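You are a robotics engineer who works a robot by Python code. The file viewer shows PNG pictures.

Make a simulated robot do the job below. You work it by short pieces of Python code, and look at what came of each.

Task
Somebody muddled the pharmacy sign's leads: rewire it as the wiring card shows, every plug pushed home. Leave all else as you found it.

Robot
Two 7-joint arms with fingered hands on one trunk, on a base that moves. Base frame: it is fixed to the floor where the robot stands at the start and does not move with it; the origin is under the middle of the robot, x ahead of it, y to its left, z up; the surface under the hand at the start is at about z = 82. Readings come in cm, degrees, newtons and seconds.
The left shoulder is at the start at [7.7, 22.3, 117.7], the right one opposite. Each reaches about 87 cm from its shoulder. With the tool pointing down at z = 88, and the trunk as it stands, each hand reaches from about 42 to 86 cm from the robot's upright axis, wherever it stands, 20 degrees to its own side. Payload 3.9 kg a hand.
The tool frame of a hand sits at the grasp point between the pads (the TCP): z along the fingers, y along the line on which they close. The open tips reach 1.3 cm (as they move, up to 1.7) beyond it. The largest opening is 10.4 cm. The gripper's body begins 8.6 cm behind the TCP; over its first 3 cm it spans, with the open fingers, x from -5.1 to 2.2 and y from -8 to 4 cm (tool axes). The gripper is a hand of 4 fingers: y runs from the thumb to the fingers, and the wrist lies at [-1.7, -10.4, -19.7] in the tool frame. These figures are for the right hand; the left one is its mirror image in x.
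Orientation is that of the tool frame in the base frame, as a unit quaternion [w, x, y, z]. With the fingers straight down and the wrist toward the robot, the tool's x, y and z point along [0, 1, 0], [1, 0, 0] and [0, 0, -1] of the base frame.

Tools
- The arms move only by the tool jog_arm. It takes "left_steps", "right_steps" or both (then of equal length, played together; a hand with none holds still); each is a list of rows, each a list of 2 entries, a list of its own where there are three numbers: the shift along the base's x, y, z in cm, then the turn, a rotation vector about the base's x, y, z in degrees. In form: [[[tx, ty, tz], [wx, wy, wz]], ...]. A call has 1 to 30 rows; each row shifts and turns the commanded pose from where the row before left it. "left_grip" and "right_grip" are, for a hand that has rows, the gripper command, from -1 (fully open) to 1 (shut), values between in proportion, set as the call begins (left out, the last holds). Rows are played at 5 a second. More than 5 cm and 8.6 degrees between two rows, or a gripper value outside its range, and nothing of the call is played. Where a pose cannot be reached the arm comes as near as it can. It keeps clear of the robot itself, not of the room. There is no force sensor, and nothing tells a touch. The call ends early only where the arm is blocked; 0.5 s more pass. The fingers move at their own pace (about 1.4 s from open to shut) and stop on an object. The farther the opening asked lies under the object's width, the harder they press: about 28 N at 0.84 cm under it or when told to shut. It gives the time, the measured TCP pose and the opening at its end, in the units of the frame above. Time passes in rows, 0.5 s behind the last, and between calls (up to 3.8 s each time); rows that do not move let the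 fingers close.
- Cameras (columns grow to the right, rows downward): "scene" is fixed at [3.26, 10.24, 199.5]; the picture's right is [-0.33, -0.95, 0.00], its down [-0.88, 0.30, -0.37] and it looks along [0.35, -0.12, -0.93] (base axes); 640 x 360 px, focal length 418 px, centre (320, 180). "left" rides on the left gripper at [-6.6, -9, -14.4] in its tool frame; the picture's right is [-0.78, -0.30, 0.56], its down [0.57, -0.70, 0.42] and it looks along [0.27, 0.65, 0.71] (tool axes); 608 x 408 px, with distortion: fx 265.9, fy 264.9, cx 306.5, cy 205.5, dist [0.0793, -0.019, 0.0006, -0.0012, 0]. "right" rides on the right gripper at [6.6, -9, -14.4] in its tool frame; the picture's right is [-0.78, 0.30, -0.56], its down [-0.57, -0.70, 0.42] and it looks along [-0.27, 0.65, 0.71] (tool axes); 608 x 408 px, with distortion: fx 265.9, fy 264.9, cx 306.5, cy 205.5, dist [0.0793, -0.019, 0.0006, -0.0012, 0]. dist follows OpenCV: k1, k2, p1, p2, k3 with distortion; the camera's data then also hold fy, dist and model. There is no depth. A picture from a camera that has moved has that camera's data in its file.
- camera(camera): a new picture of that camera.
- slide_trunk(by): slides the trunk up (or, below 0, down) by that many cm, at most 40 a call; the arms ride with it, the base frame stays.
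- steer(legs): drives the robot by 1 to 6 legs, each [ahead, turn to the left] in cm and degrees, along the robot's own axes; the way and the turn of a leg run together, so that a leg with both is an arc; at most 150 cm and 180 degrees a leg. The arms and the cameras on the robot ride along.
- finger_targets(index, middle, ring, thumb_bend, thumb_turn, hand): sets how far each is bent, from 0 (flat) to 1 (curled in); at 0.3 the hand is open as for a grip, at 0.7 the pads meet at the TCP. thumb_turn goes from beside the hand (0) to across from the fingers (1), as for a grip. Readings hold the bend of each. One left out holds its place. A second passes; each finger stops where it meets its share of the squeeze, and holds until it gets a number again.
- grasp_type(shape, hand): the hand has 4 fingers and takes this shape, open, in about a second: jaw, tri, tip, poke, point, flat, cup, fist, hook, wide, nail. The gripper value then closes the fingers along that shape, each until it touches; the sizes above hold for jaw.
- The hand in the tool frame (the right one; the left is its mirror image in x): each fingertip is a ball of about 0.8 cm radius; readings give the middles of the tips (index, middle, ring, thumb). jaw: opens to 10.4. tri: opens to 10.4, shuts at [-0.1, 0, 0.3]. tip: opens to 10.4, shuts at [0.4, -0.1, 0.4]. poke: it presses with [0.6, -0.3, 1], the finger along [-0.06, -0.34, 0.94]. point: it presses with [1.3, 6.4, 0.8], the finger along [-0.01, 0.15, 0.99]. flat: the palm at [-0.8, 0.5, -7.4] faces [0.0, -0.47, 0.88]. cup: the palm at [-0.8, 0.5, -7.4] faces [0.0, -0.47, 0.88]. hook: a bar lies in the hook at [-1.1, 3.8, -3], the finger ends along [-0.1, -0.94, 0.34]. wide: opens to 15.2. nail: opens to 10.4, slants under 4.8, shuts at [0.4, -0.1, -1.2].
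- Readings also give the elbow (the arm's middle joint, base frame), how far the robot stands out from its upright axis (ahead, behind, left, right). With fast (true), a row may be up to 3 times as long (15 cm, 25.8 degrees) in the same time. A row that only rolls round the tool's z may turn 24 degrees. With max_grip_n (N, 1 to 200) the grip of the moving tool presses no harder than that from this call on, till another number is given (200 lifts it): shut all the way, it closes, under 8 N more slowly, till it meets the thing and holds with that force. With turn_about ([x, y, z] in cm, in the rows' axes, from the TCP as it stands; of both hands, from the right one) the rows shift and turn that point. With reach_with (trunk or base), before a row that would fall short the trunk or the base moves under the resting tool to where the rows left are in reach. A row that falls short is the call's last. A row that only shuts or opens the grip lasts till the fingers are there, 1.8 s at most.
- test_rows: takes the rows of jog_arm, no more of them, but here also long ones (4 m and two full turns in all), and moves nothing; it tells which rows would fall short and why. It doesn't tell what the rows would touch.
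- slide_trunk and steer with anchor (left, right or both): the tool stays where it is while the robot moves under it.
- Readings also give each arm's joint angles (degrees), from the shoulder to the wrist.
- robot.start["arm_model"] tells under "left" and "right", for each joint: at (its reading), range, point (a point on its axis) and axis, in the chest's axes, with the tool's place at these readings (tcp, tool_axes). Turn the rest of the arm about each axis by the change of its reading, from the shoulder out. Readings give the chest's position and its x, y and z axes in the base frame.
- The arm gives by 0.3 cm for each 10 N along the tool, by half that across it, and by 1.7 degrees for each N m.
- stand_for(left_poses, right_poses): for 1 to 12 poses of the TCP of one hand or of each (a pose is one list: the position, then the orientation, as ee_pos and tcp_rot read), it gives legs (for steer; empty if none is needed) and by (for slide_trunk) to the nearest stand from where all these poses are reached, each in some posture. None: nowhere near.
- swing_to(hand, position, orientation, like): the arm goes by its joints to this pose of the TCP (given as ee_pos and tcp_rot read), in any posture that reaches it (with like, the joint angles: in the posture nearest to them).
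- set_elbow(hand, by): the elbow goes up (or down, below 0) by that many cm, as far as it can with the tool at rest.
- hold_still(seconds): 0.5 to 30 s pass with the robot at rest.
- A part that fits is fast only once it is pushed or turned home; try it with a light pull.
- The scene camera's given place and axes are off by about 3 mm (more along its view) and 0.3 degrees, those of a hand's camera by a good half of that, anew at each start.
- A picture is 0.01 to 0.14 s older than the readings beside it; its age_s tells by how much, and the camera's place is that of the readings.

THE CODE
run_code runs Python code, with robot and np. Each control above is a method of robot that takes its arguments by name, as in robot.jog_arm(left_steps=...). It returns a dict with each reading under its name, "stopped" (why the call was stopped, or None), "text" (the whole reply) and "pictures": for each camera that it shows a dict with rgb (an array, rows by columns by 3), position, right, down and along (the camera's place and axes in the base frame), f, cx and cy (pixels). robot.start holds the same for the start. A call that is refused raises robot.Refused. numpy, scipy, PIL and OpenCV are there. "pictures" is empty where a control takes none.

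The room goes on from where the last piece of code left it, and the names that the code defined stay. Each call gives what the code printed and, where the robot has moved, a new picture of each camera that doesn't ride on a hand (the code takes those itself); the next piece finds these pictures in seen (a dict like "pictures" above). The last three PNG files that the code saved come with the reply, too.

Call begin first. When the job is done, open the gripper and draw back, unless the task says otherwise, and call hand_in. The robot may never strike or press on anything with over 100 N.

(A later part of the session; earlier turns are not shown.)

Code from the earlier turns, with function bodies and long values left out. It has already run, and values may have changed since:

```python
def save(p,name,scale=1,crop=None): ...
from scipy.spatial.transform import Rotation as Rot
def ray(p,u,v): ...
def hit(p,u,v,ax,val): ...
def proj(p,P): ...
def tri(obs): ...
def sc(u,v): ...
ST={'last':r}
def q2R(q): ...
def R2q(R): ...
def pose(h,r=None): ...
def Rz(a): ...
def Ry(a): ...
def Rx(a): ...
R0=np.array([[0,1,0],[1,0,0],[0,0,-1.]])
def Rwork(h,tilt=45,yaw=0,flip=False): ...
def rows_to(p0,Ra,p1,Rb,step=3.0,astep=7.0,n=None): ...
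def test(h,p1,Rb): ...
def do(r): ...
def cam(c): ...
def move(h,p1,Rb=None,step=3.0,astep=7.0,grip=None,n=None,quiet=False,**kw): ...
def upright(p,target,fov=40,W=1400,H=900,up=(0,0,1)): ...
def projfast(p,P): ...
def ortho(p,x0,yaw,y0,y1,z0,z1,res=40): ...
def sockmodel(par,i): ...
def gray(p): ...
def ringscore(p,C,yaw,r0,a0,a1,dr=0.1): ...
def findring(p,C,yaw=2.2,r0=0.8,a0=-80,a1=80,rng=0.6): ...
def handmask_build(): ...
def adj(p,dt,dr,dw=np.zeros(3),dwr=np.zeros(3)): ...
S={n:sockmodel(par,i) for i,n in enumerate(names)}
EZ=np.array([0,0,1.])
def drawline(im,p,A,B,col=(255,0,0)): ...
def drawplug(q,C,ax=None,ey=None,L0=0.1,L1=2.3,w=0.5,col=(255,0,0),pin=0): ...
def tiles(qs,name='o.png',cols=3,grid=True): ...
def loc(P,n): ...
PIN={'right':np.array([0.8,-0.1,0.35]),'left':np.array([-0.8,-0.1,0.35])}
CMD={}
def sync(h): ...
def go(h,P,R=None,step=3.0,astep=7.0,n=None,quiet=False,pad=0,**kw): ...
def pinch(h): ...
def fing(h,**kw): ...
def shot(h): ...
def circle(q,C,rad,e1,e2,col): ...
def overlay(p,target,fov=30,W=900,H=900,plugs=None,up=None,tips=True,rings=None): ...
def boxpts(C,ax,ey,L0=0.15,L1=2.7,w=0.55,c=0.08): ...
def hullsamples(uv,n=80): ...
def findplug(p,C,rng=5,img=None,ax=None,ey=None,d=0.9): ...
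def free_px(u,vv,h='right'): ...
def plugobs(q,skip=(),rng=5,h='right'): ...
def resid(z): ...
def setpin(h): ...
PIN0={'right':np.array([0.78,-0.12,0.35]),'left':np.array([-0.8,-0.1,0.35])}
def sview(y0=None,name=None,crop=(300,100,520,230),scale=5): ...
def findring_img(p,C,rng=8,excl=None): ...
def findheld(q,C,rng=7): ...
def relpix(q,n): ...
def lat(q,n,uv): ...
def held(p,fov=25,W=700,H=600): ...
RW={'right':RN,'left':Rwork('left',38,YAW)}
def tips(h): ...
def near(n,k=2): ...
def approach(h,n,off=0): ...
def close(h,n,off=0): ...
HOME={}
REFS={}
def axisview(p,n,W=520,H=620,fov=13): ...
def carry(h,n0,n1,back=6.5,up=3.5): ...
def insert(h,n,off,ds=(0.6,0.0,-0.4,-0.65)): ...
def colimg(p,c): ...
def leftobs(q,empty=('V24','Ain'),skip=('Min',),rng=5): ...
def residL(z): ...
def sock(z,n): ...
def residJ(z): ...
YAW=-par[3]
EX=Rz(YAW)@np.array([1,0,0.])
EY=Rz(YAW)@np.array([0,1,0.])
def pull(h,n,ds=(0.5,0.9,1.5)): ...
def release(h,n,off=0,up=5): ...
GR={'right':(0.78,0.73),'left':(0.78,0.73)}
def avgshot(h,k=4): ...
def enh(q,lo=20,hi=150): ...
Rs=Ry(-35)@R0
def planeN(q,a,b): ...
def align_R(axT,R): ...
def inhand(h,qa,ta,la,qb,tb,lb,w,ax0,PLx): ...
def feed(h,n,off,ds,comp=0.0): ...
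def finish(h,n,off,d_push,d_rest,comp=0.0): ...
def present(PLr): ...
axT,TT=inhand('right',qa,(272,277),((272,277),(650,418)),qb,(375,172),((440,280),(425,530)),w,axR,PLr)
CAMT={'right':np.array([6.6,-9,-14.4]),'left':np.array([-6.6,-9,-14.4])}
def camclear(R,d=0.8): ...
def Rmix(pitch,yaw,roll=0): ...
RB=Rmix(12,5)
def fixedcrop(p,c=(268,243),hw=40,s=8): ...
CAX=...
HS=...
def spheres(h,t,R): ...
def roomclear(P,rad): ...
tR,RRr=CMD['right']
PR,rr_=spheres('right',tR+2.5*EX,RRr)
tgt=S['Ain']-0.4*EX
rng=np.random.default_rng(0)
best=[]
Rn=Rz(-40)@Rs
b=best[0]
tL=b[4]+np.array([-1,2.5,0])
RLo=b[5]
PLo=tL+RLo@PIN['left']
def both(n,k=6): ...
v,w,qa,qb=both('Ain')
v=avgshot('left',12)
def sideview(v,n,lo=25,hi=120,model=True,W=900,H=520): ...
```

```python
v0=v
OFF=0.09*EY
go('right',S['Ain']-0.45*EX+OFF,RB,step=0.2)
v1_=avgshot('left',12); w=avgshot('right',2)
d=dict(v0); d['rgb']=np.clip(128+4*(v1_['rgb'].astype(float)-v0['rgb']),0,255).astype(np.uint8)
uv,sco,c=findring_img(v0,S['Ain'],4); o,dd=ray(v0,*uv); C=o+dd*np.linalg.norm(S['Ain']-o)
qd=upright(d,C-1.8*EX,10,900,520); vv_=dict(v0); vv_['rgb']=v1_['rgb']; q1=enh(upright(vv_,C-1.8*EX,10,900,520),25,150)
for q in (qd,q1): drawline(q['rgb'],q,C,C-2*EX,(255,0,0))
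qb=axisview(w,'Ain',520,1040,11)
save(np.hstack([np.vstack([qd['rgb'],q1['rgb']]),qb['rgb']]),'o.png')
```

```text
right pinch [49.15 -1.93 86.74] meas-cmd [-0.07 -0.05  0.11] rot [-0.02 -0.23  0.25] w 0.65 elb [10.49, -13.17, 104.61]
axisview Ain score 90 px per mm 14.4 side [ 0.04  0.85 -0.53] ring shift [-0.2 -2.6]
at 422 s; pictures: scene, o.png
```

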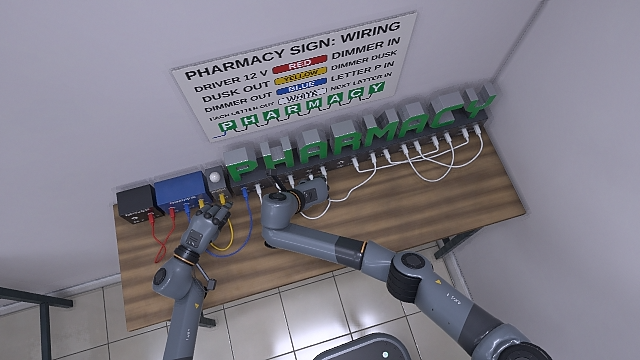

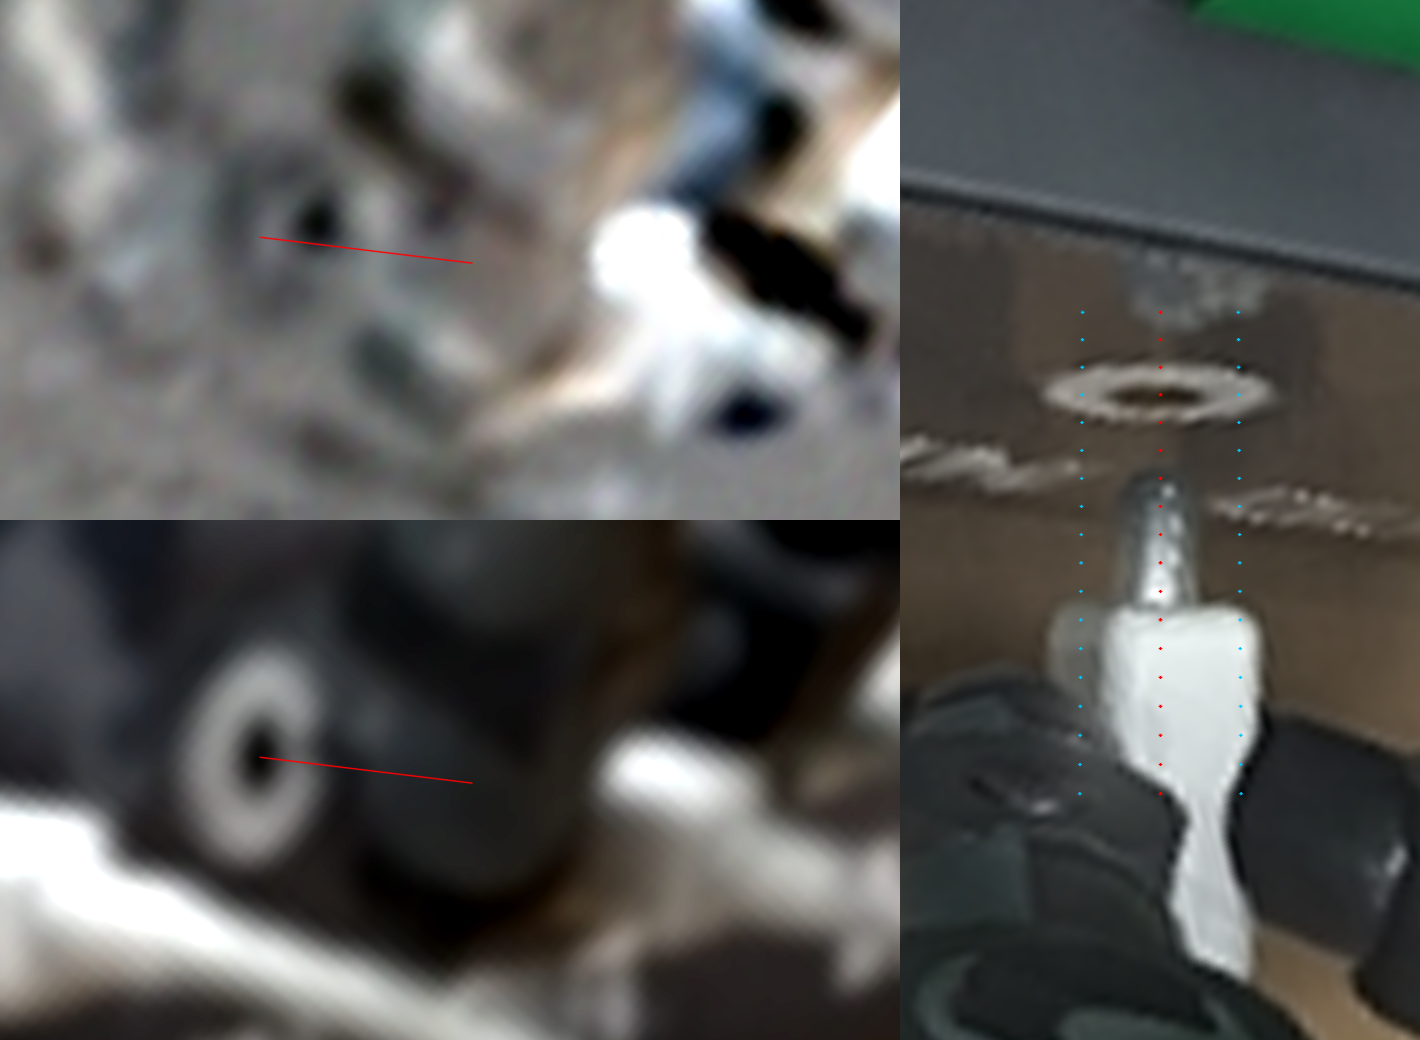

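```python
def diffview(n,k=10):
    v1_=avgshot('left',k); w=avgshot('right',2)
    d=dict(v0); d['rgb']=np.clip(128+3*(v1_['rgb'].astype(float)-v0['rgb']),0,255).astype(np.uint8)
    qd=upright(d,C-1.4*EX,8,600,400); vv_=dict(v0); vv_['rgb']=v1_['rgb']; q1=enh(upright(vv_,C-1.4*EX,8,600,400),25,180)
    for q in (qd,q1): drawline(q['rgb'],q,C,C-3*EX,(255,0,0))
    qb=axisview(w,n,400,800,9.5)
    return np.hstack([np.vstack([qd['rgb'],q1['rgb']]),qb['rgb']])
OFF=OFF-0.115*EY+np.array([0,0,-0.19])
go('right',S['Ain']-0.3*EX+OFF,RB,step=0.15); a=diffview('Ain')
go('right',S['Ain']+0.15*EX+OFF,RB,step=0.1); b_=diffview('Ain'); print(tips('right'))
save(np.hstack([a,b_]),'o.png')
```

```text
right pinch [49.42 -2.01 86.59] meas-cmd [ 0.05 -0.01  0.15] rot [-0.02 -0.23  0.25] w 0.65 elb [11.28, -13.29, 105.51]
axisview Ain score 74 px per mm 13.0 side [ 0.04  0.85 -0.53] ring shift [-1.75 -1.4 ]
right pinch [49.76 -2.   86.63] meas-cmd [-0.06  0.02  0.19] rot [ 0.06 -0.21  0.4 ] w 0.65 elb [11.38, -13.57, 105.82]
axisview Ain score 53 px per mm 13.0 side [ 0.04  0.85 -0.53] ring shift [ 0.2  -2.55]
(array([0.82, 1.18, 0.31]), array([ 0.57, -1.05,  0.27]))
at 424 s; pictures: scene, o.png
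```

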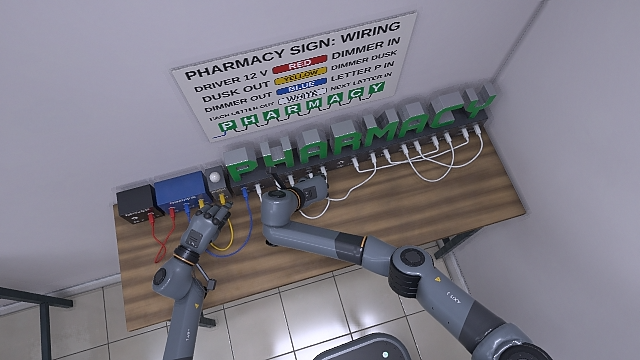

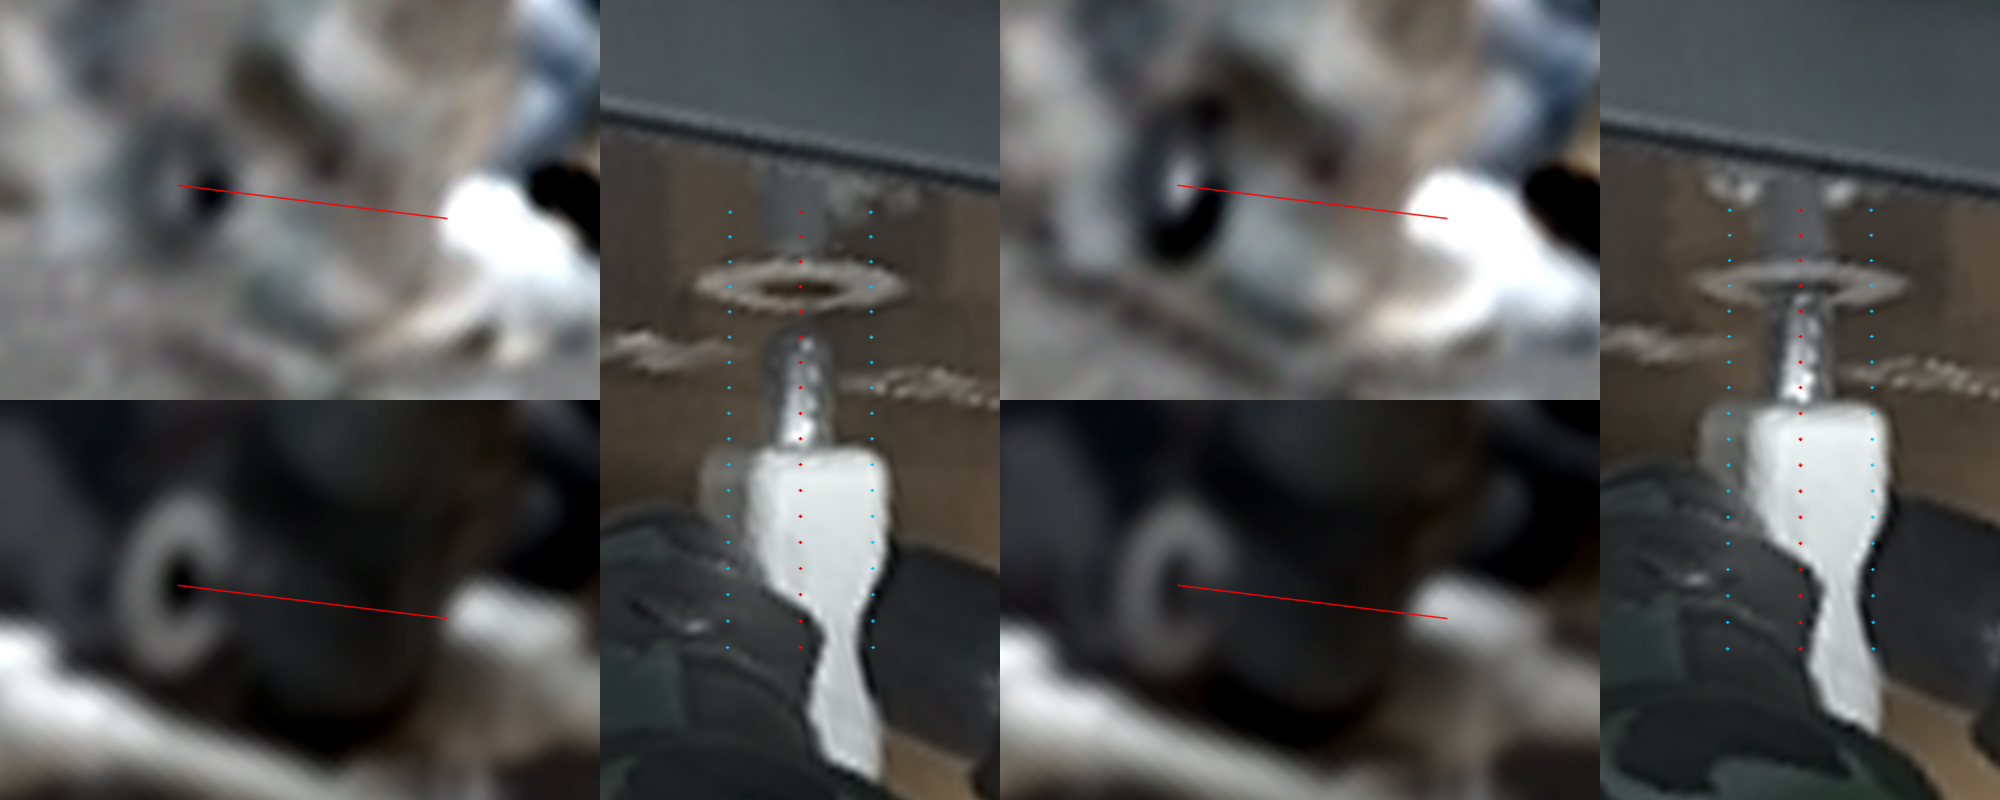

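```python
go('right',S['Ain']+0.42*EX+OFF,RB,step=0.08); a=diffview('Ain'); print(tips('right'))
UP=0.22*EY+np.array([0,0,0.38])
go('right',S['Ain']+0.5*EX+OFF+UP,RB,step=0.08); b_=diffview('Ain'); print(tips('right'),ST['last']['right_joint angles'])
save(np.hstack([a,b_]),'o.png')
```

```text
right pinch [49.99 -2.   86.65] meas-cmd [-0.1   0.04  0.22] rot [ 0.14 -0.35  0.07] w 0.65 elb [11.28, -13.2, 106.53]
axisview Ain score 45 px per mm 13.0 side [ 0.04  0.85 -0.53] ring shift [ 0.4  -1.05]
(array([0.82, 1.18, 0.31]), array([ 0.57, -1.05,  0.27]))
right pinch [50.03 -1.86 86.8 ] meas-cmd [-0.15 -0.03 -0.01] rot [ 0.1  -0.13 -0.19] w 0.65 elb [11.85, -13.15, 106.79]
axisview Ain score 40 px per mm 12.7 side [ 0.04  0.85 -0.53] ring shift [ 1.2 -2.1]
(array([0.82, 1.18, 0.31]), array([ 0.57, -1.05,  0.27])) [68.5, -1.3, -69.1, 42.2, 25.1, -102.3, 163.1]
at 427 s; pictures: scene, o.png
```

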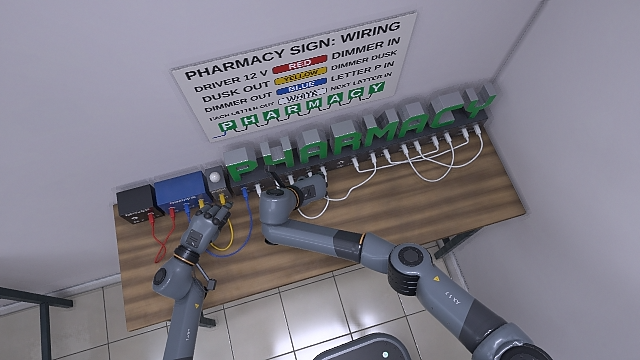

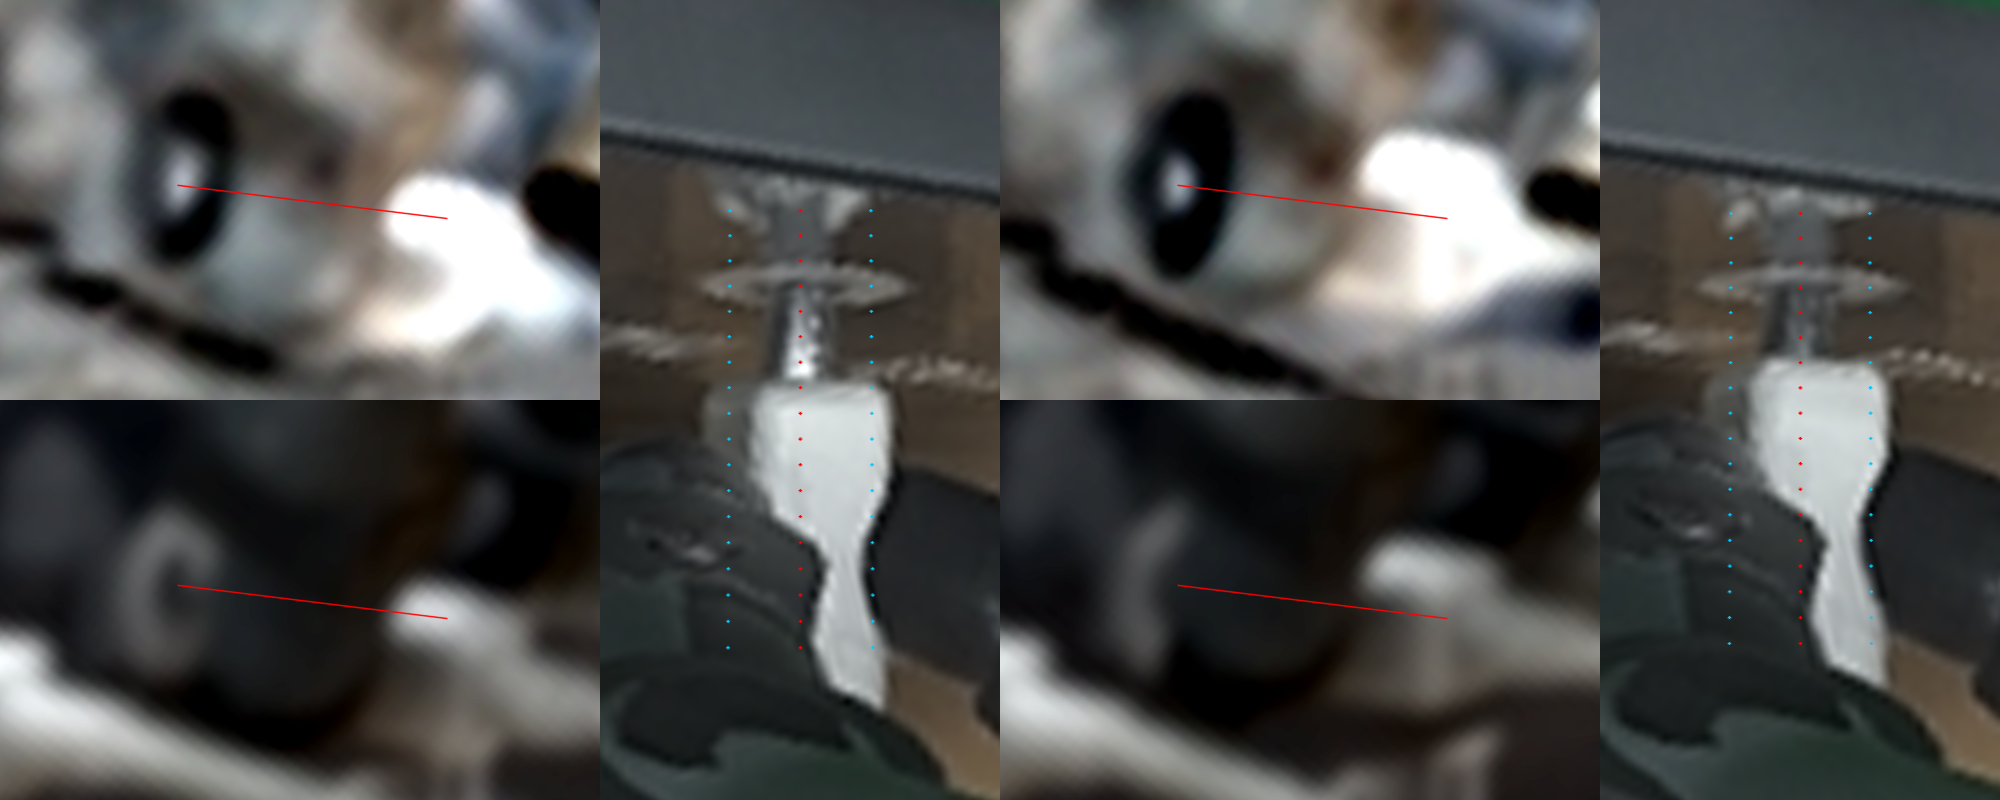

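```python
OFF2=OFF+UP+np.array([0,0,0.08])+0.03*EY
Q=[]
for d in (0.8,1.1,1.35):
    go('right',S['Ain']+d*EX+OFF2+0.08*EY*(d-0.5),RB,step=0.1); print(tips('right'),ST['last']['right_joint angles'])
    Q.append(axisview(shot('right'),'Ain',400,700,10))
    if ST['last']['right_width']<0.45: break
tiles(Q)
```

```text
right pinch [50.2  -1.76 86.97] meas-cmd [-0.28  0.03  0.08] rot [ 0.11 -0.1  -0.18] w 0.65 elb [11.88, -12.87, 107.32]
(array([0.82, 1.18, 0.31]), array([ 0.54, -0.86,  0.34])) [69.2, -2.0, -69.1, 40.4, 25.5, -101.6, 162.6]
axisview Ain score 42 px per mm 12.1 side [ 0.04  0.85 -0.52] ring shift [-1.   -0.45]
right pinch [50.45 -1.82 87.  ] meas-cmd [-0.33 -0.04  0.1 ] rot [ 0.11  0.01 -0.19] w 0.65 elb [12.25, -12.8, 108.13]
(array([0.82, 1.18, 0.31]), array([ 0.54, -0.86,  0.34])) [71.4, -1.3, -74.0, 40.1, 31.5, -100.4, 164.2]
axisview Ain score 37 px per mm 12.1 side [ 0.04  0.86 -0.5 ] ring shift [2.15 7.7 ]
right pinch [50.78 -1.79 87.  ] meas-cmd [-0.25 -0.02  0.11] rot [-0.01 -0.12 -0.22] w 0.62 elb [12.43, -12.8, 108.68]
(array([0.82, 1.18, 0.31]), array([ 0.54, -0.86,  0.34])) [73.1, -1.2, -77.3, 39.4, 35.6, -99.4, 165.0]
axisview Ain score 40 px per mm 12.2 side [ 0.04  0.86 -0.51] ring shift [1.95 7.15]
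at 430 s; pictures: scene, o.png
```

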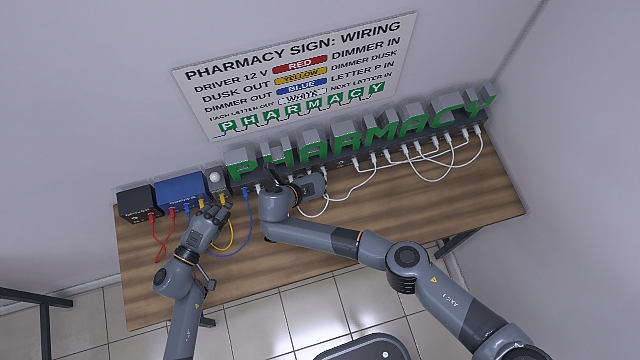

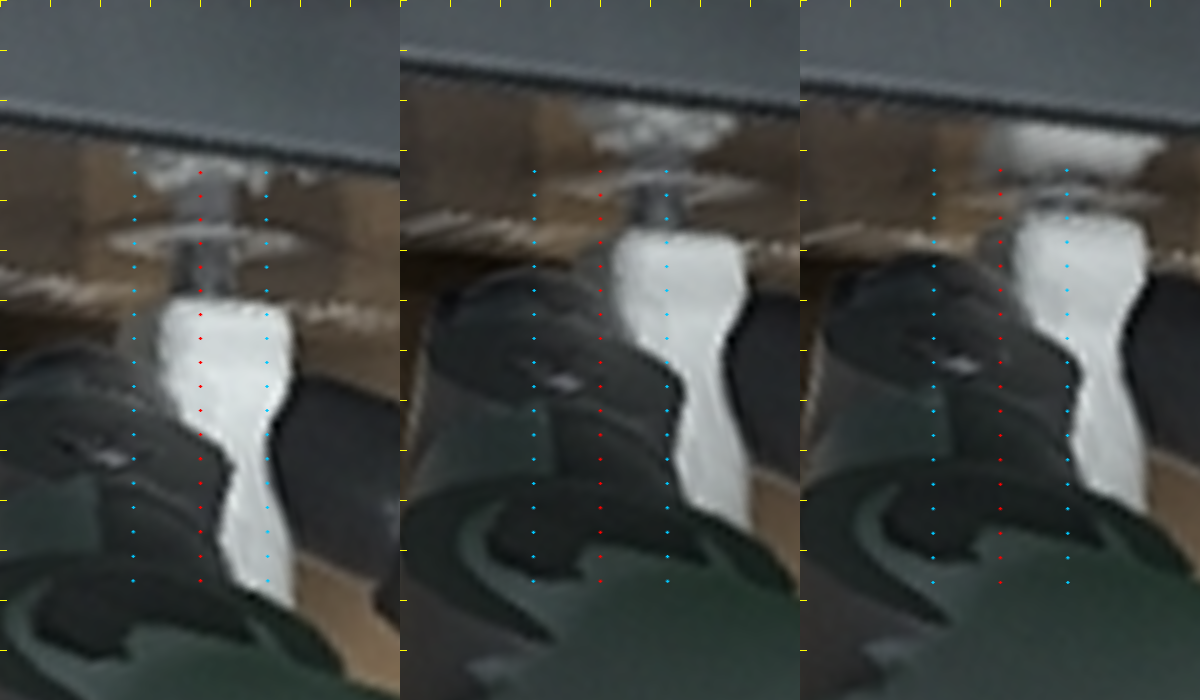

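```python
Q=[]
for d in (1.55,1.72):
    go('right',S['Ain']+d*EX+OFF2+0.08*EY,RB,step=0.1); print(tips('right'),ST['last']['right_joint angles'])
    Q.append(held(shot('right'),14,500,600))
tiles(Q,'o1.png',cols=2)
finish('right','Ain',OFF2+0.08*EY,1.72,1.25)
go('left',PLo+[-7,10,3],step=2); go('left',[30,46,102],Ry(-20)@R0)
```

```text
right pinch [50.85 -1.85 87.13] meas-cmd [-0.38 -0.08  0.23] rot [ 0.    0.02 -0.21] w 0.62 elb [12.29, -12.12, 109.06]
(array([0.78, 1.25, 0.46]), array([ 0.43, -0.96,  0.24])) [74.1, -1.5, -79.5, 38.2, 38.2, -98.3, 165.3]
right pinch [50.87 -1.75 87.03] meas-cmd [-0.53  0.02  0.14] rot [ 0.02 -0.13 -0.33] w 0.62 elb [12.77, -12.36, 109.65]
(array([0.78, 1.25, 0.46]), array([ 0.43, -0.96,  0.24])) [75.5, -1.2, -82.3, 38.3, 41.7, -97.8, 166.0]
right pinch [50.88 -1.75 87.03] meas-cmd [-0.52  0.02  0.14] rot [ 0.02 -0.13 -0.33] w 0.62 elb [12.77, -12.36, 109.65]
axisview Ain score 21 px per mm 10.9 side [ 0.04  0.86 -0.5 ] ring shift [-0.1  6.9]
right idx [0.86 2.08 0.39] thb [ 0.6  -3.61  0.42] gap 4.10 bend [0.6, 1.0, 1.0, 0.51, 0.96] w 4.2
left pinch [36.43 32.36 96.46] meas-cmd [-0.01 -0.03  0.16] rot [-0.09  0.08 -0.1 ] w 2.37 elb [-11.49, 49.48, 107.08]
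left pinch [ 30.03  45.96 101.98] meas-cmd [ 0.03 -0.04 -0.02] rot [-0.08  0.04 -0.01] w 2.37 elb [-21.15, 50.38, 122.64]
at 442 s; pictures: scene, o1.png, o.png
```

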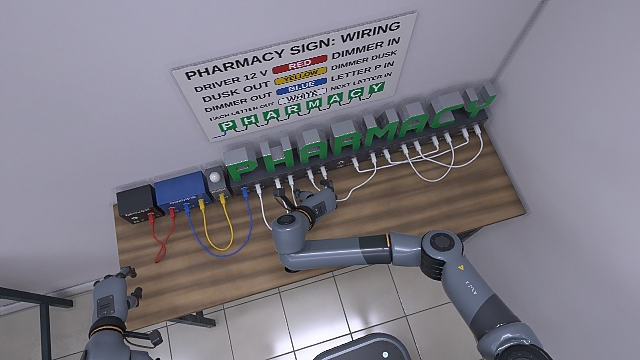

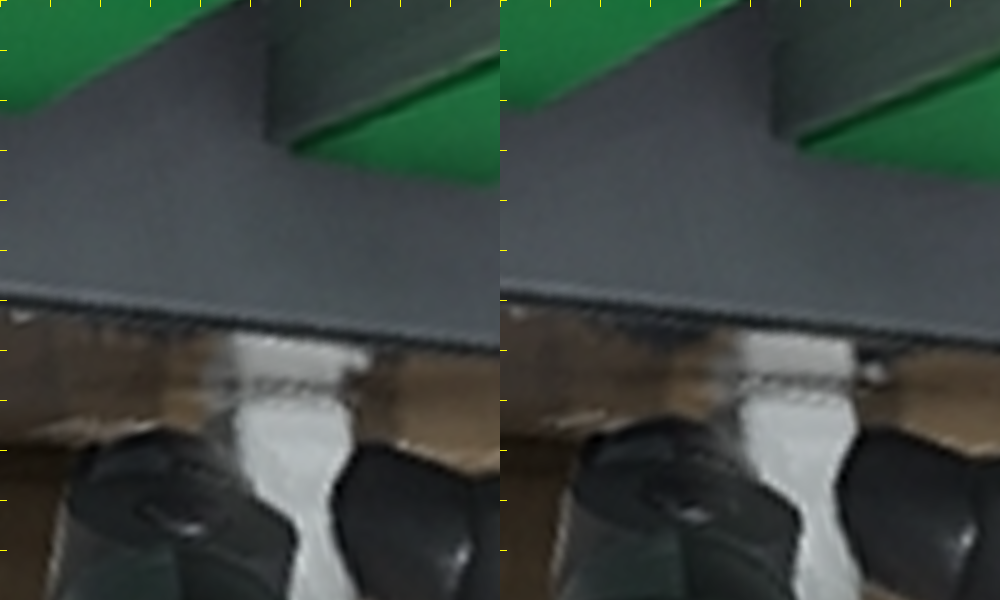

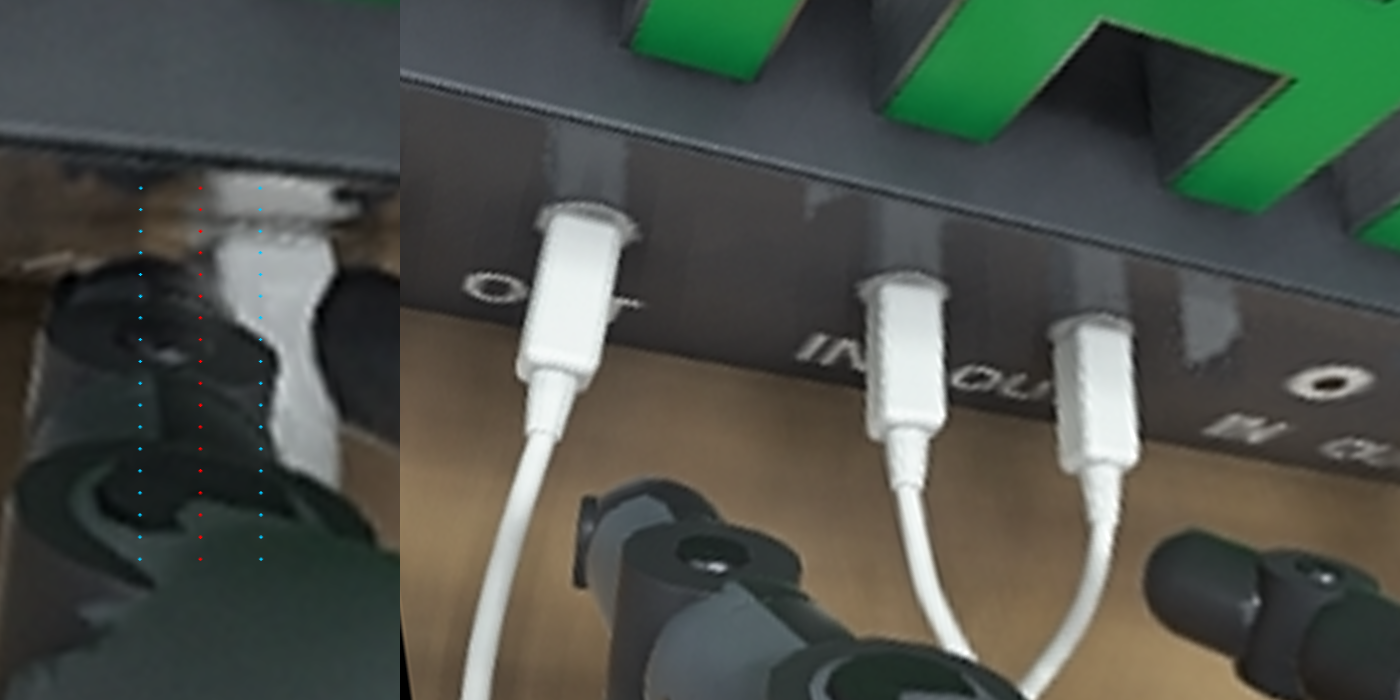

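```python
PIN0['right']=np.array([0.8,0.22,0.38]); RW['right']=Rwork('right',42,YAW)
OPEN={'right':(0.595,0.645)}; PRE={'right':(0.645,0.70)}; GR['right']=(0.80,0.738)
def approach(h,n,off=0):
    PIN[h]=PIN0[h].copy()
    if not go(h,S[n]-7*EX+[0,0,6],RW[h],step=3): return False
    fing(h,index=OPEN[h][0],thumb_bend=OPEN[h][1],thumb_turn=0.935,middle=1,ring=1)
    if not go(h,S[n]-5.5*EX+[0,0,3]+off,step=1.5): return False
    p=shot(h); a=overlay(p,S[n]-EX,40,800,700,near(n))
    if not go(h,S[n]-1.5*EX+[0,0,3]+off,step=1.5): return False
    if not go(h,S[n]-1.5*EX+off,step=0.6): return False
    p=shot(h); b=overlay(p,S[n]-EX,40,800,700,near(n))
    print(tips(h),ST['last'][h+'_joint angles']); tiles([a,b],cols=2); return True
def close(h,n,off=0):
    fing(h,index=PRE[h][0],thumb_bend=PRE[h][1])
    fing(h,index=GR[h][0],thumb_bend=GR[h][1])
    c0=PIN[h].copy(); c=setpin(h).copy()
    PIN[h]=np.array([c0[0],c[1],c0[2]])
    go(h,S[n]-1.5*EX+off,step=0.2)
    PIN[h]=c; HOME[h]=pinch(h)-S[n]; print('home',HOME[h]@EX,HOME[h]@EY,HOME[h][2],tips(h))
    return shot(h)
approach('right','Min',0.15*EX)
```

```text
right pinch [ 41.73 -21.21  92.71] meas-cmd [0.03 0.   0.09] rot [0.37 0.01 0.3 ] w 6.03 elb [2.25, -32.09, 95.8]
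right idx [0.92 2.18 0.35] thb [ 0.89 -1.8   0.39] gap 2.38 bend [0.59, 1.0, 1.0, 0.63, 0.95] w 2.48
right pinch [ 43.36 -21.32  89.78] meas-cmd [ 0.01 -0.03  0.16] rot [0.3  0.01 0.15] w 2.49 elb [2.65, -31.57, 95.81]
right pinch [ 47.35 -21.64  89.75] meas-cmd [ 0.01 -0.15  0.13] rot [0.2  0.01 0.11] w 2.49 elb [4.53, -30.06, 97.18]
right pinch [ 47.33 -21.5   86.64] meas-cmd [-0.01 -0.01  0.02] rot [0.2  0.01 0.11] w 2.49 elb [3.88, -29.75, 96.26]
(array([0.92, 2.18, 0.35]), array([ 0.89, -1.8 ,  0.39])) [33.9, 22.6, -42.4, 81.3, -14.2, -94.5, 147.9]
at 448 s; pictures: scene, o.png
```

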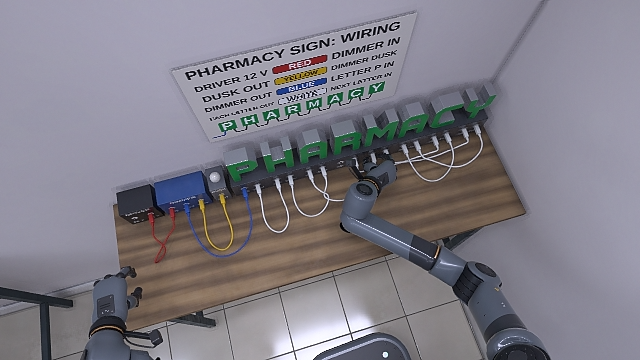

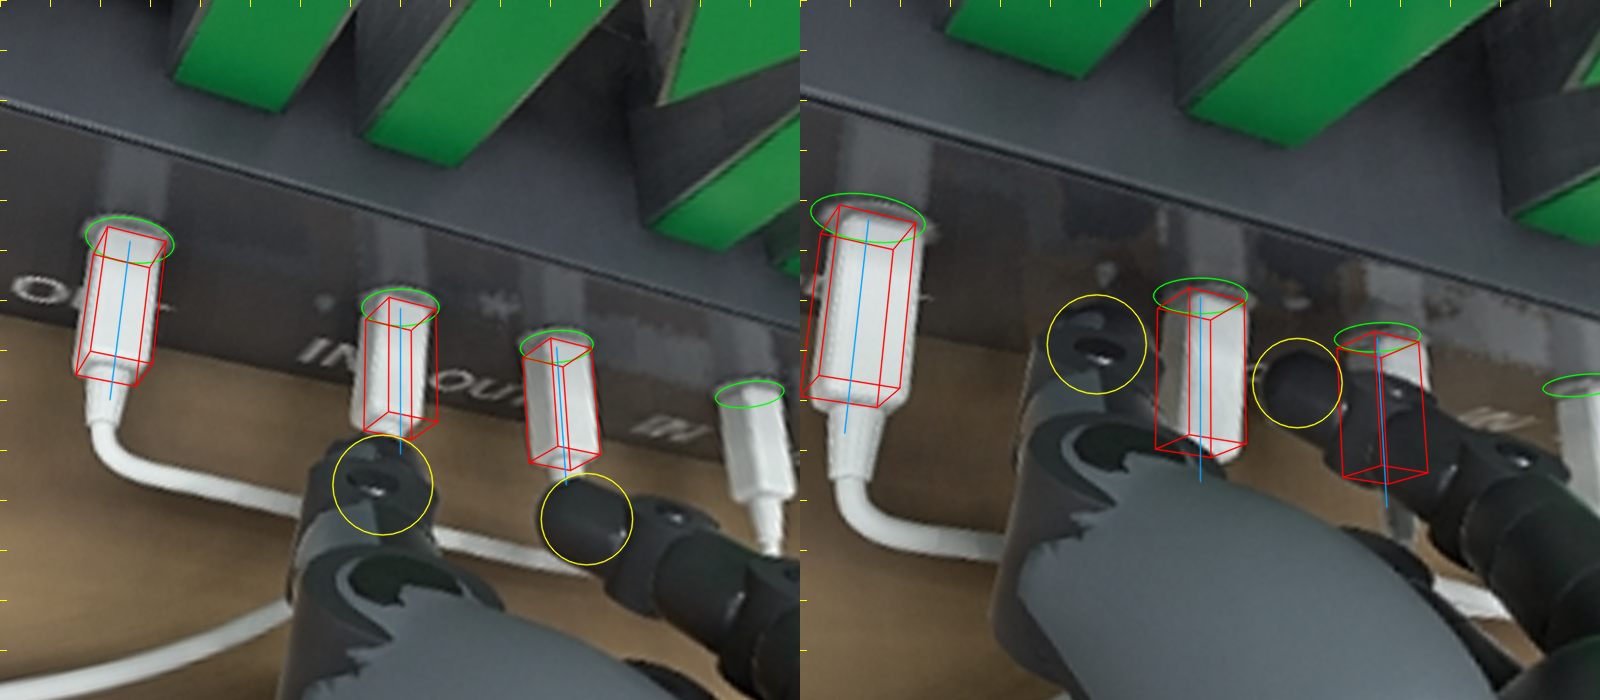

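```python
p0,Ra=CMD['right']; CMD['right']=(p0+np.array([0,0,0.08]),Ra)
h='right'; n='Min'; off=0.15*EX
go(h,S[n]-1.5*EX+off)
p=close(h,n,off); Q=[held(p,20,400,500)]+pull(h,n); tiles(Q,cols=4)
save(axisview(REFS[h],n),'o1.png')
```

```text
right pinch [ 47.33 -21.52  86.64] meas-cmd [-0.01 -0.03  0.02] rot [0.3  0.01 0.15] w 2.49 elb [3.88, -29.75, 96.26]
right idx [0.77 1.6  0.44] thb [ 0.96 -0.88  0.22] gap 0.90 bend [0.64, 1.0, 1.0, 0.67, 0.96] w 1.01
right idx [0.72 1.45 0.16] thb [ 0.69 -1.    0.29] gap 0.85 bend [0.67, 1.0, 1.0, 0.68, 0.97] w 0.86
right pinch [ 47.41 -21.56  86.59] meas-cmd [ 0.07 -0.06 -0.03] rot [0.3  0.01 0.15] w 0.87 elb [3.88, -29.75, 96.26]
home -1.524314002405977 -4.521494789150648e-16 0.05162004034491474 (array([0.72, 1.45, 0.16]), array([ 0.69, -1.  ,  0.29]))
right pinch [ 46.79 -21.51  86.71] meas-cmd [ 0.13 -0.05  0.04] rot [0.3  0.01 0.15] w 0.24 elb [3.82, -29.66, 96.17]
0.5 (array([0.85, 1.02, 0.09]), array([ 0.63, -0.76,  0.2 ]))
slip?
axisview Min score 24 px per mm 12.0 side [ 0.04  0.85 -0.53] ring shift [2.8 1.4]
at 452 s; pictures: scene, o.png, o1.png
```

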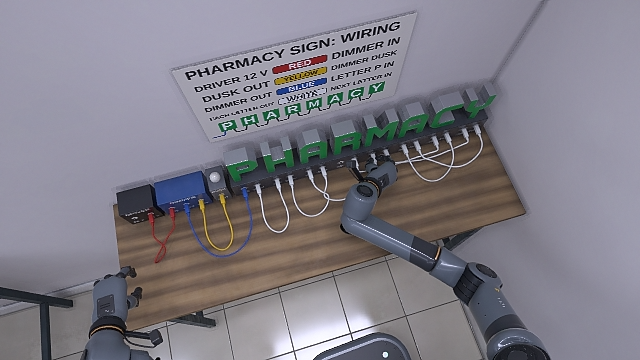

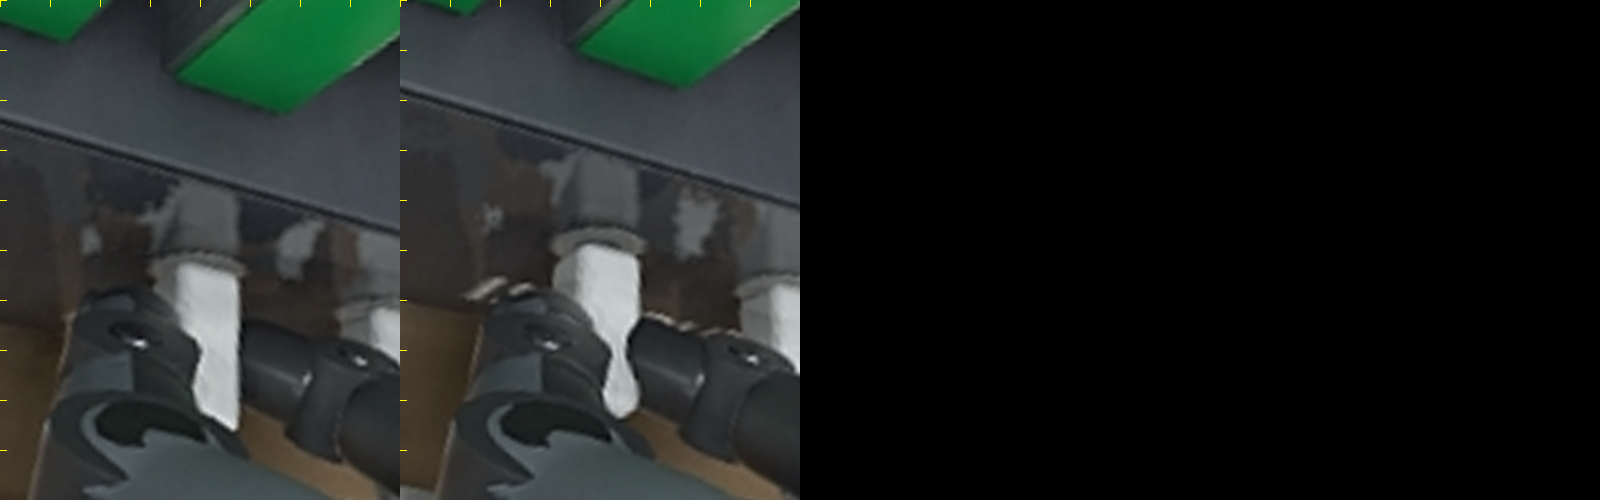

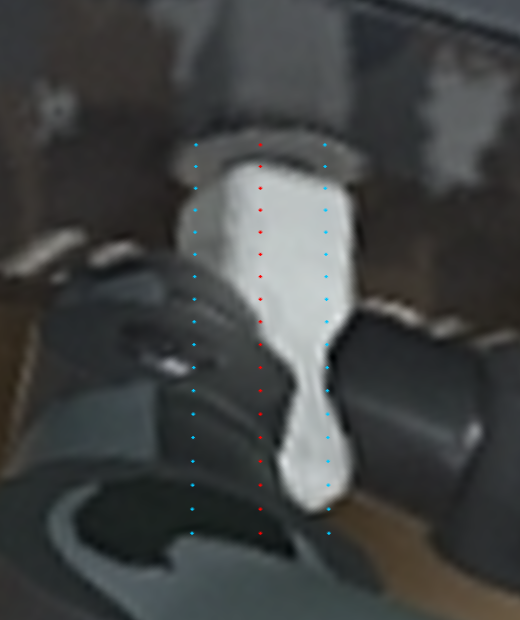

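```python
fing(h,index=0.595,thumb_bend=0.645)
P=pinch(h); go(h,P+[0,0,2.5],step=0.6,quiet=True); go(h,P+[-5,0,6],step=2,quiet=True)
r=do(robot.grasp_type(shape='tip',hand='right'))
def grip(h,g,rows=1,**kw):
    r=do(robot.jog_arm(**{h+'_steps':[[[0,0,0],[0,0,0]]]*rows,h+'_grip':g},**kw)); print('grip',g,'w',r[h+'_width'],tips(h),r[h+'_bend']); return r
for g in (0.55,0.78,0.55): grip(h,g,2)
def Rtip(tilt,twist):
    return Rwork('right',tilt,YAW)@Rz(twist)
RT=Rtip(44,16); print((RT@np.array([0.75,2.6,0.05]))@np.stack([EX,EY,EZ],1))
RT2=Rtip(44,-16); print((RT2@np.array([0.75,2.6,0.05]))@np.stack([EX,EY,EZ],1))
```

```text
right idx [0.95 2.21 0.4 ] thb [ 0.89 -1.59  0.27] gap 2.20 bend [0.59, 1.0, 1.0, 0.64, 0.95] w 2.45
grip 0.55 w 2.11 (array([0.83, 1.82, 0.4 ]), array([-0.01, -2.15,  0.28])) [0.61, 0.93, 0.95, 0.62, 1.0]
grip 0.78 w 1.02 (array([0.87, 1.39, 0.36]), array([ 0.03, -1.48,  0.26])) [0.66, 0.93, 0.95, 0.66, 1.0]
grip 0.55 w 2.25 (array([0.81, 1.81, 0.42]), array([-0.08, -1.93,  0.34])) [0.61, 0.93, 0.95, 0.61, 1.0]
[ 0.04 -2.71 -0.03]
[ 1.07 -2.29  0.96]
at 461 s; pictures: scene
```

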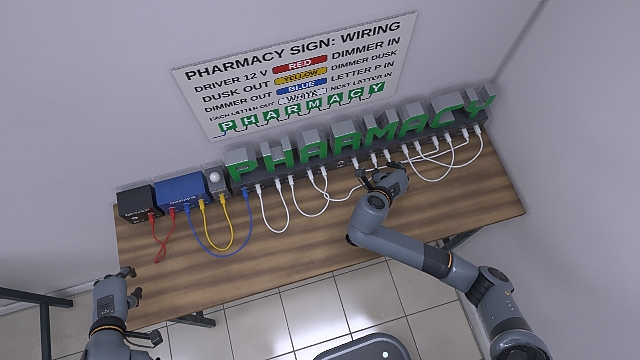

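```python
RT=Rtip(44,18); PIN0['right']=np.array([0.4,-0.08,0.35]); PIN[h]=PIN0[h].copy(); RW['right']=RT
n='Min'; off=0.2*EX
go(h,S[n]-6*EX+[0,0,4],RT,step=2)
p=shot(h); a=overlay(p,S[n]-EX,40,800,700,near(n))
go(h,S[n]-1.5*EX+off+[0,0,3],step=1.5); go(h,S[n]-1.5*EX+off,step=0.6)
p=shot(h); b=overlay(p,S[n]-EX,40,800,700,near(n)); tiles([a,b],'o1.png',cols=2); print(ST['last']['right_joint angles'])
grip(h,1.0,3)
r=do(robot.hold_still(seconds=0.6)); print(r['right_width'],tips(h))
p=shot(h); tiles([overlay(p,S[n]-EX,30,700,700,near(n)),held(p,20,700,700)],cols=2)
```

```text
right pinch [ 42.65 -21.31  90.62] meas-cmd [-0.04 -0.05 -0.  ] rot [0.08 0.03 0.02] w 2.25 elb [2.12, -26.04, 93.8]
right pinch [ 47.48 -21.52  89.65] meas-cmd [ 0.09 -0.03  0.02] rot [0.05 0.17 0.15] w 2.25 elb [4.78, -24.74, 96.02]
right pinch [ 47.3  -21.57  86.69] meas-cmd [-0.09 -0.08  0.07] rot [-0.07  0.04  0.08] w 2.25 elb [4.01, -24.35, 95.47]
[33.5, 11.2, -28.5, 75.8, -19.4, -96.6, 152.6]
grip 1.0 w 0.23 (array([0.74, 0.78, 0.42]), array([-0.45, -1.11,  0.11])) [0.69, 0.99, 1.0, 0.67, 1.0]
0.22 (array([0.74, 0.78, 0.42]), array([-0.35, -1.17,  0.17]))
at 467 s; pictures: scene, o1.png, o.png
```

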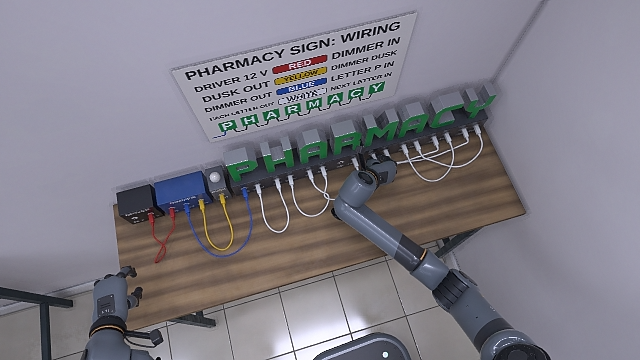

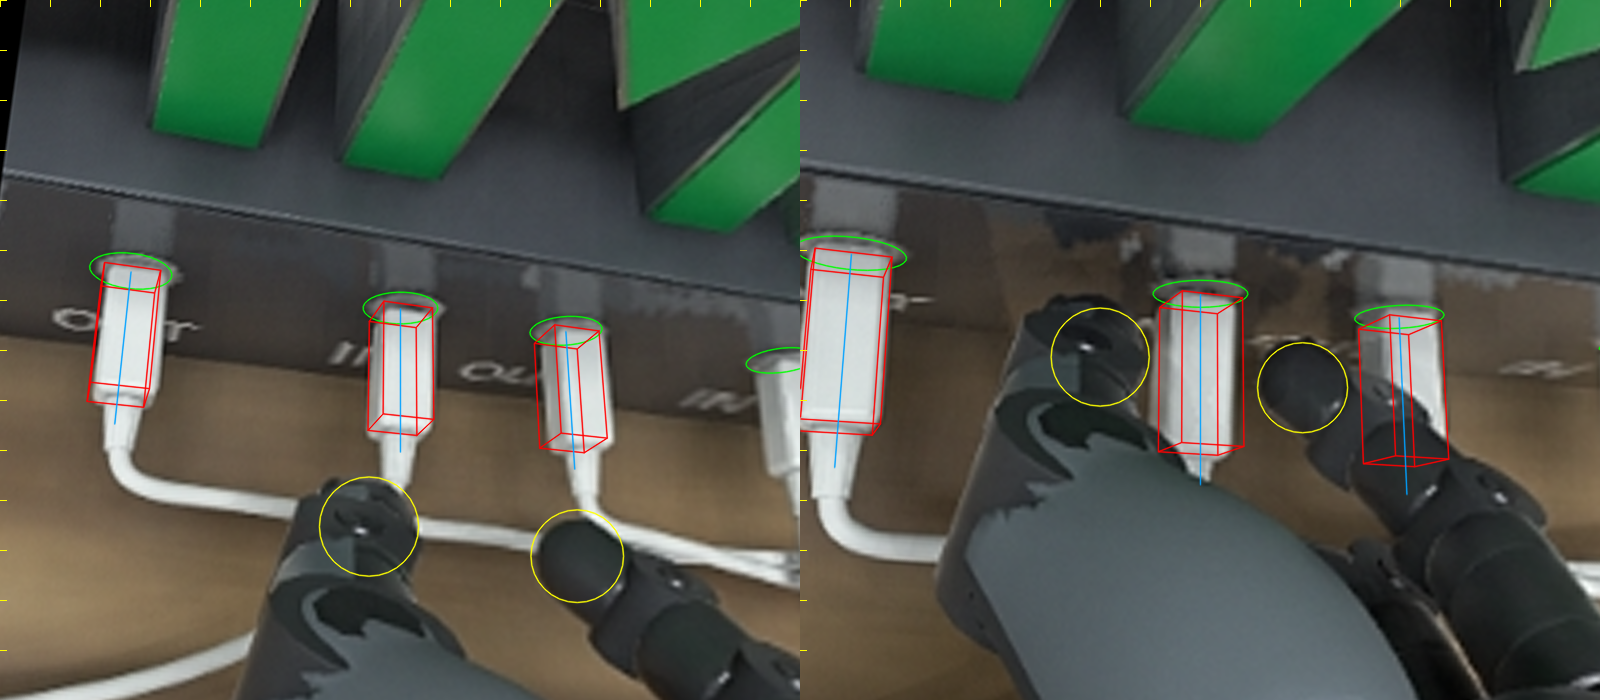

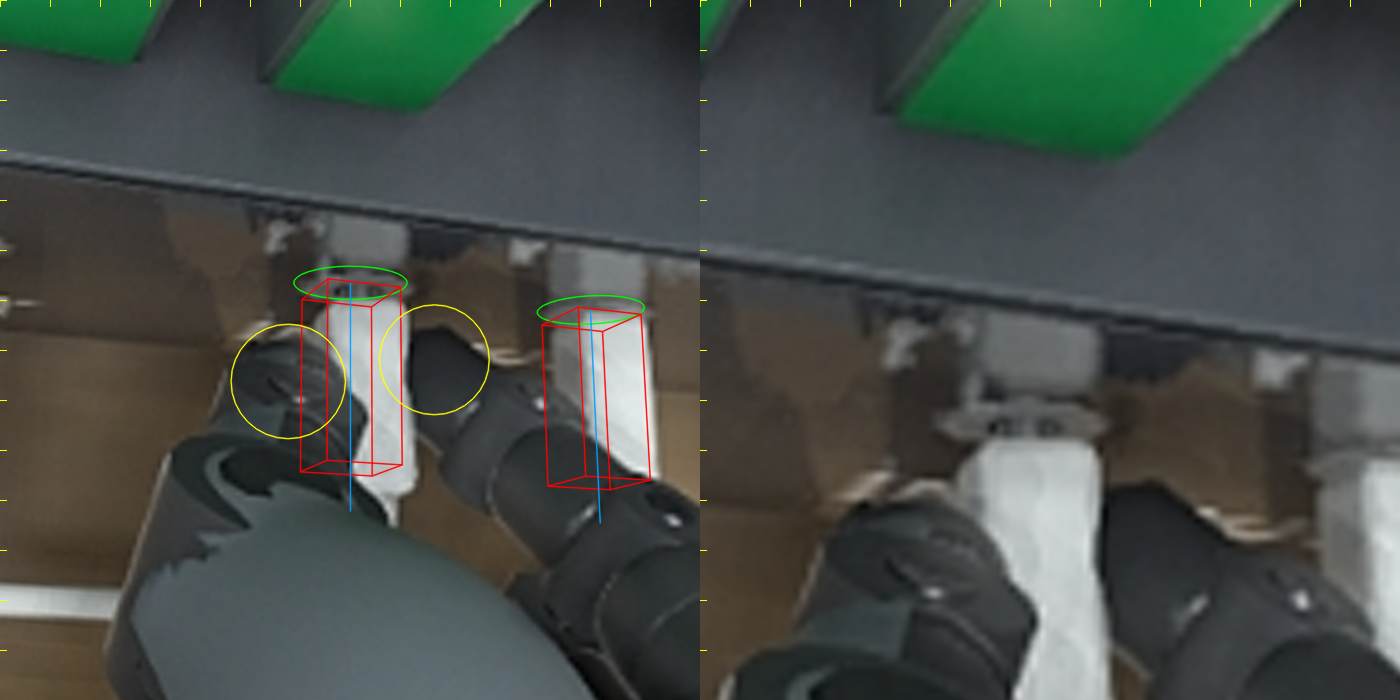

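```python
grip(h,0.55,2)
P=pinch(h); go(h,P+[0,0,2.5],step=0.6,quiet=True)
RW['right']=Rwork('right',38,YAW); PIN0['right']=np.array([0.78,-0.12,0.35])
go(h,P+[-4,0,5],RW['right'],step=2,quiet=True)
OPEN={'right':(0.62,0.63)}; PRE={'right':(0.665,0.68)}; GR['right']=(0.76,0.745)
off=0.1*EX+np.array([0,0,-0.15])
approach(h,n,off)
p=close(h,n,off); save(held(p,20,600,600),'o1.png')
```

```text
grip 0.55 w 2.51 (array([0.78, 1.88, 0.32]), array([ 0.06, -2.14,  0.29])) [0.62, 0.93, 0.95, 0.61, 1.0]
right pinch [ 41.7  -21.28  92.64] meas-cmd [ 0.01 -0.07  0.01] rot [ 0.14 -0.07  0.  ] w 2.51 elb [1.63, -28.72, 93.92]
right idx [0.8  1.76 0.41] thb [ 0.91 -1.93  0.4 ] gap 2.09 bend [0.62, 1.0, 1.0, 0.64, 0.95] w 2.17
right pinch [ 43.25 -21.2   89.59] meas-cmd [-0.04  0.09  0.11] rot [ 0.14 -0.07  0.  ] w 2.17 elb [1.71, -28.31, 94.36]
right pinch [ 47.37 -21.54  89.45] meas-cmd [ 0.09 -0.05 -0.03] rot [ 0.17 -0.07 -0.11] w 2.17 elb [4.28, -27.14, 95.89]
right pinch [ 47.3  -21.45  86.5 ] meas-cmd [0.01 0.04 0.02] rot [ 0.03 -0.07 -0.04] w 2.17 elb [3.58, -27.37, 95.58]
(array([0.8 , 1.76, 0.41]), array([ 0.91, -1.93,  0.4 ])) [32.6, 16.8, -34.9, 78.6, -18.9, -94.7, 139.6]
right idx [0.83 1.28 0.44] thb [ 0.8  -1.23  0.28] gap 0.92 bend [0.65, 1.0, 1.0, 0.67, 0.96] w 1.04
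right idx [0.84 1.15 0.36] thb [ 0.77 -1.16  0.38] gap 0.71 bend [0.67, 1.0, 1.0, 0.7, 0.97] w 0.8
right pinch [ 47.4  -21.51  86.54] meas-cmd [ 0.11 -0.02  0.06] rot [ 0.17 -0.18 -0.11] w 0.79 elb [3.44, -27.34, 94.97]
home -1.3679865016533186 -1.0123490495339545e-16 -0.1503686781889968 (array([0.84, 1.15, 0.36]), array([ 0.77, -1.16,  0.38]))
at 481 s; pictures: scene, o.png, o1.png
```

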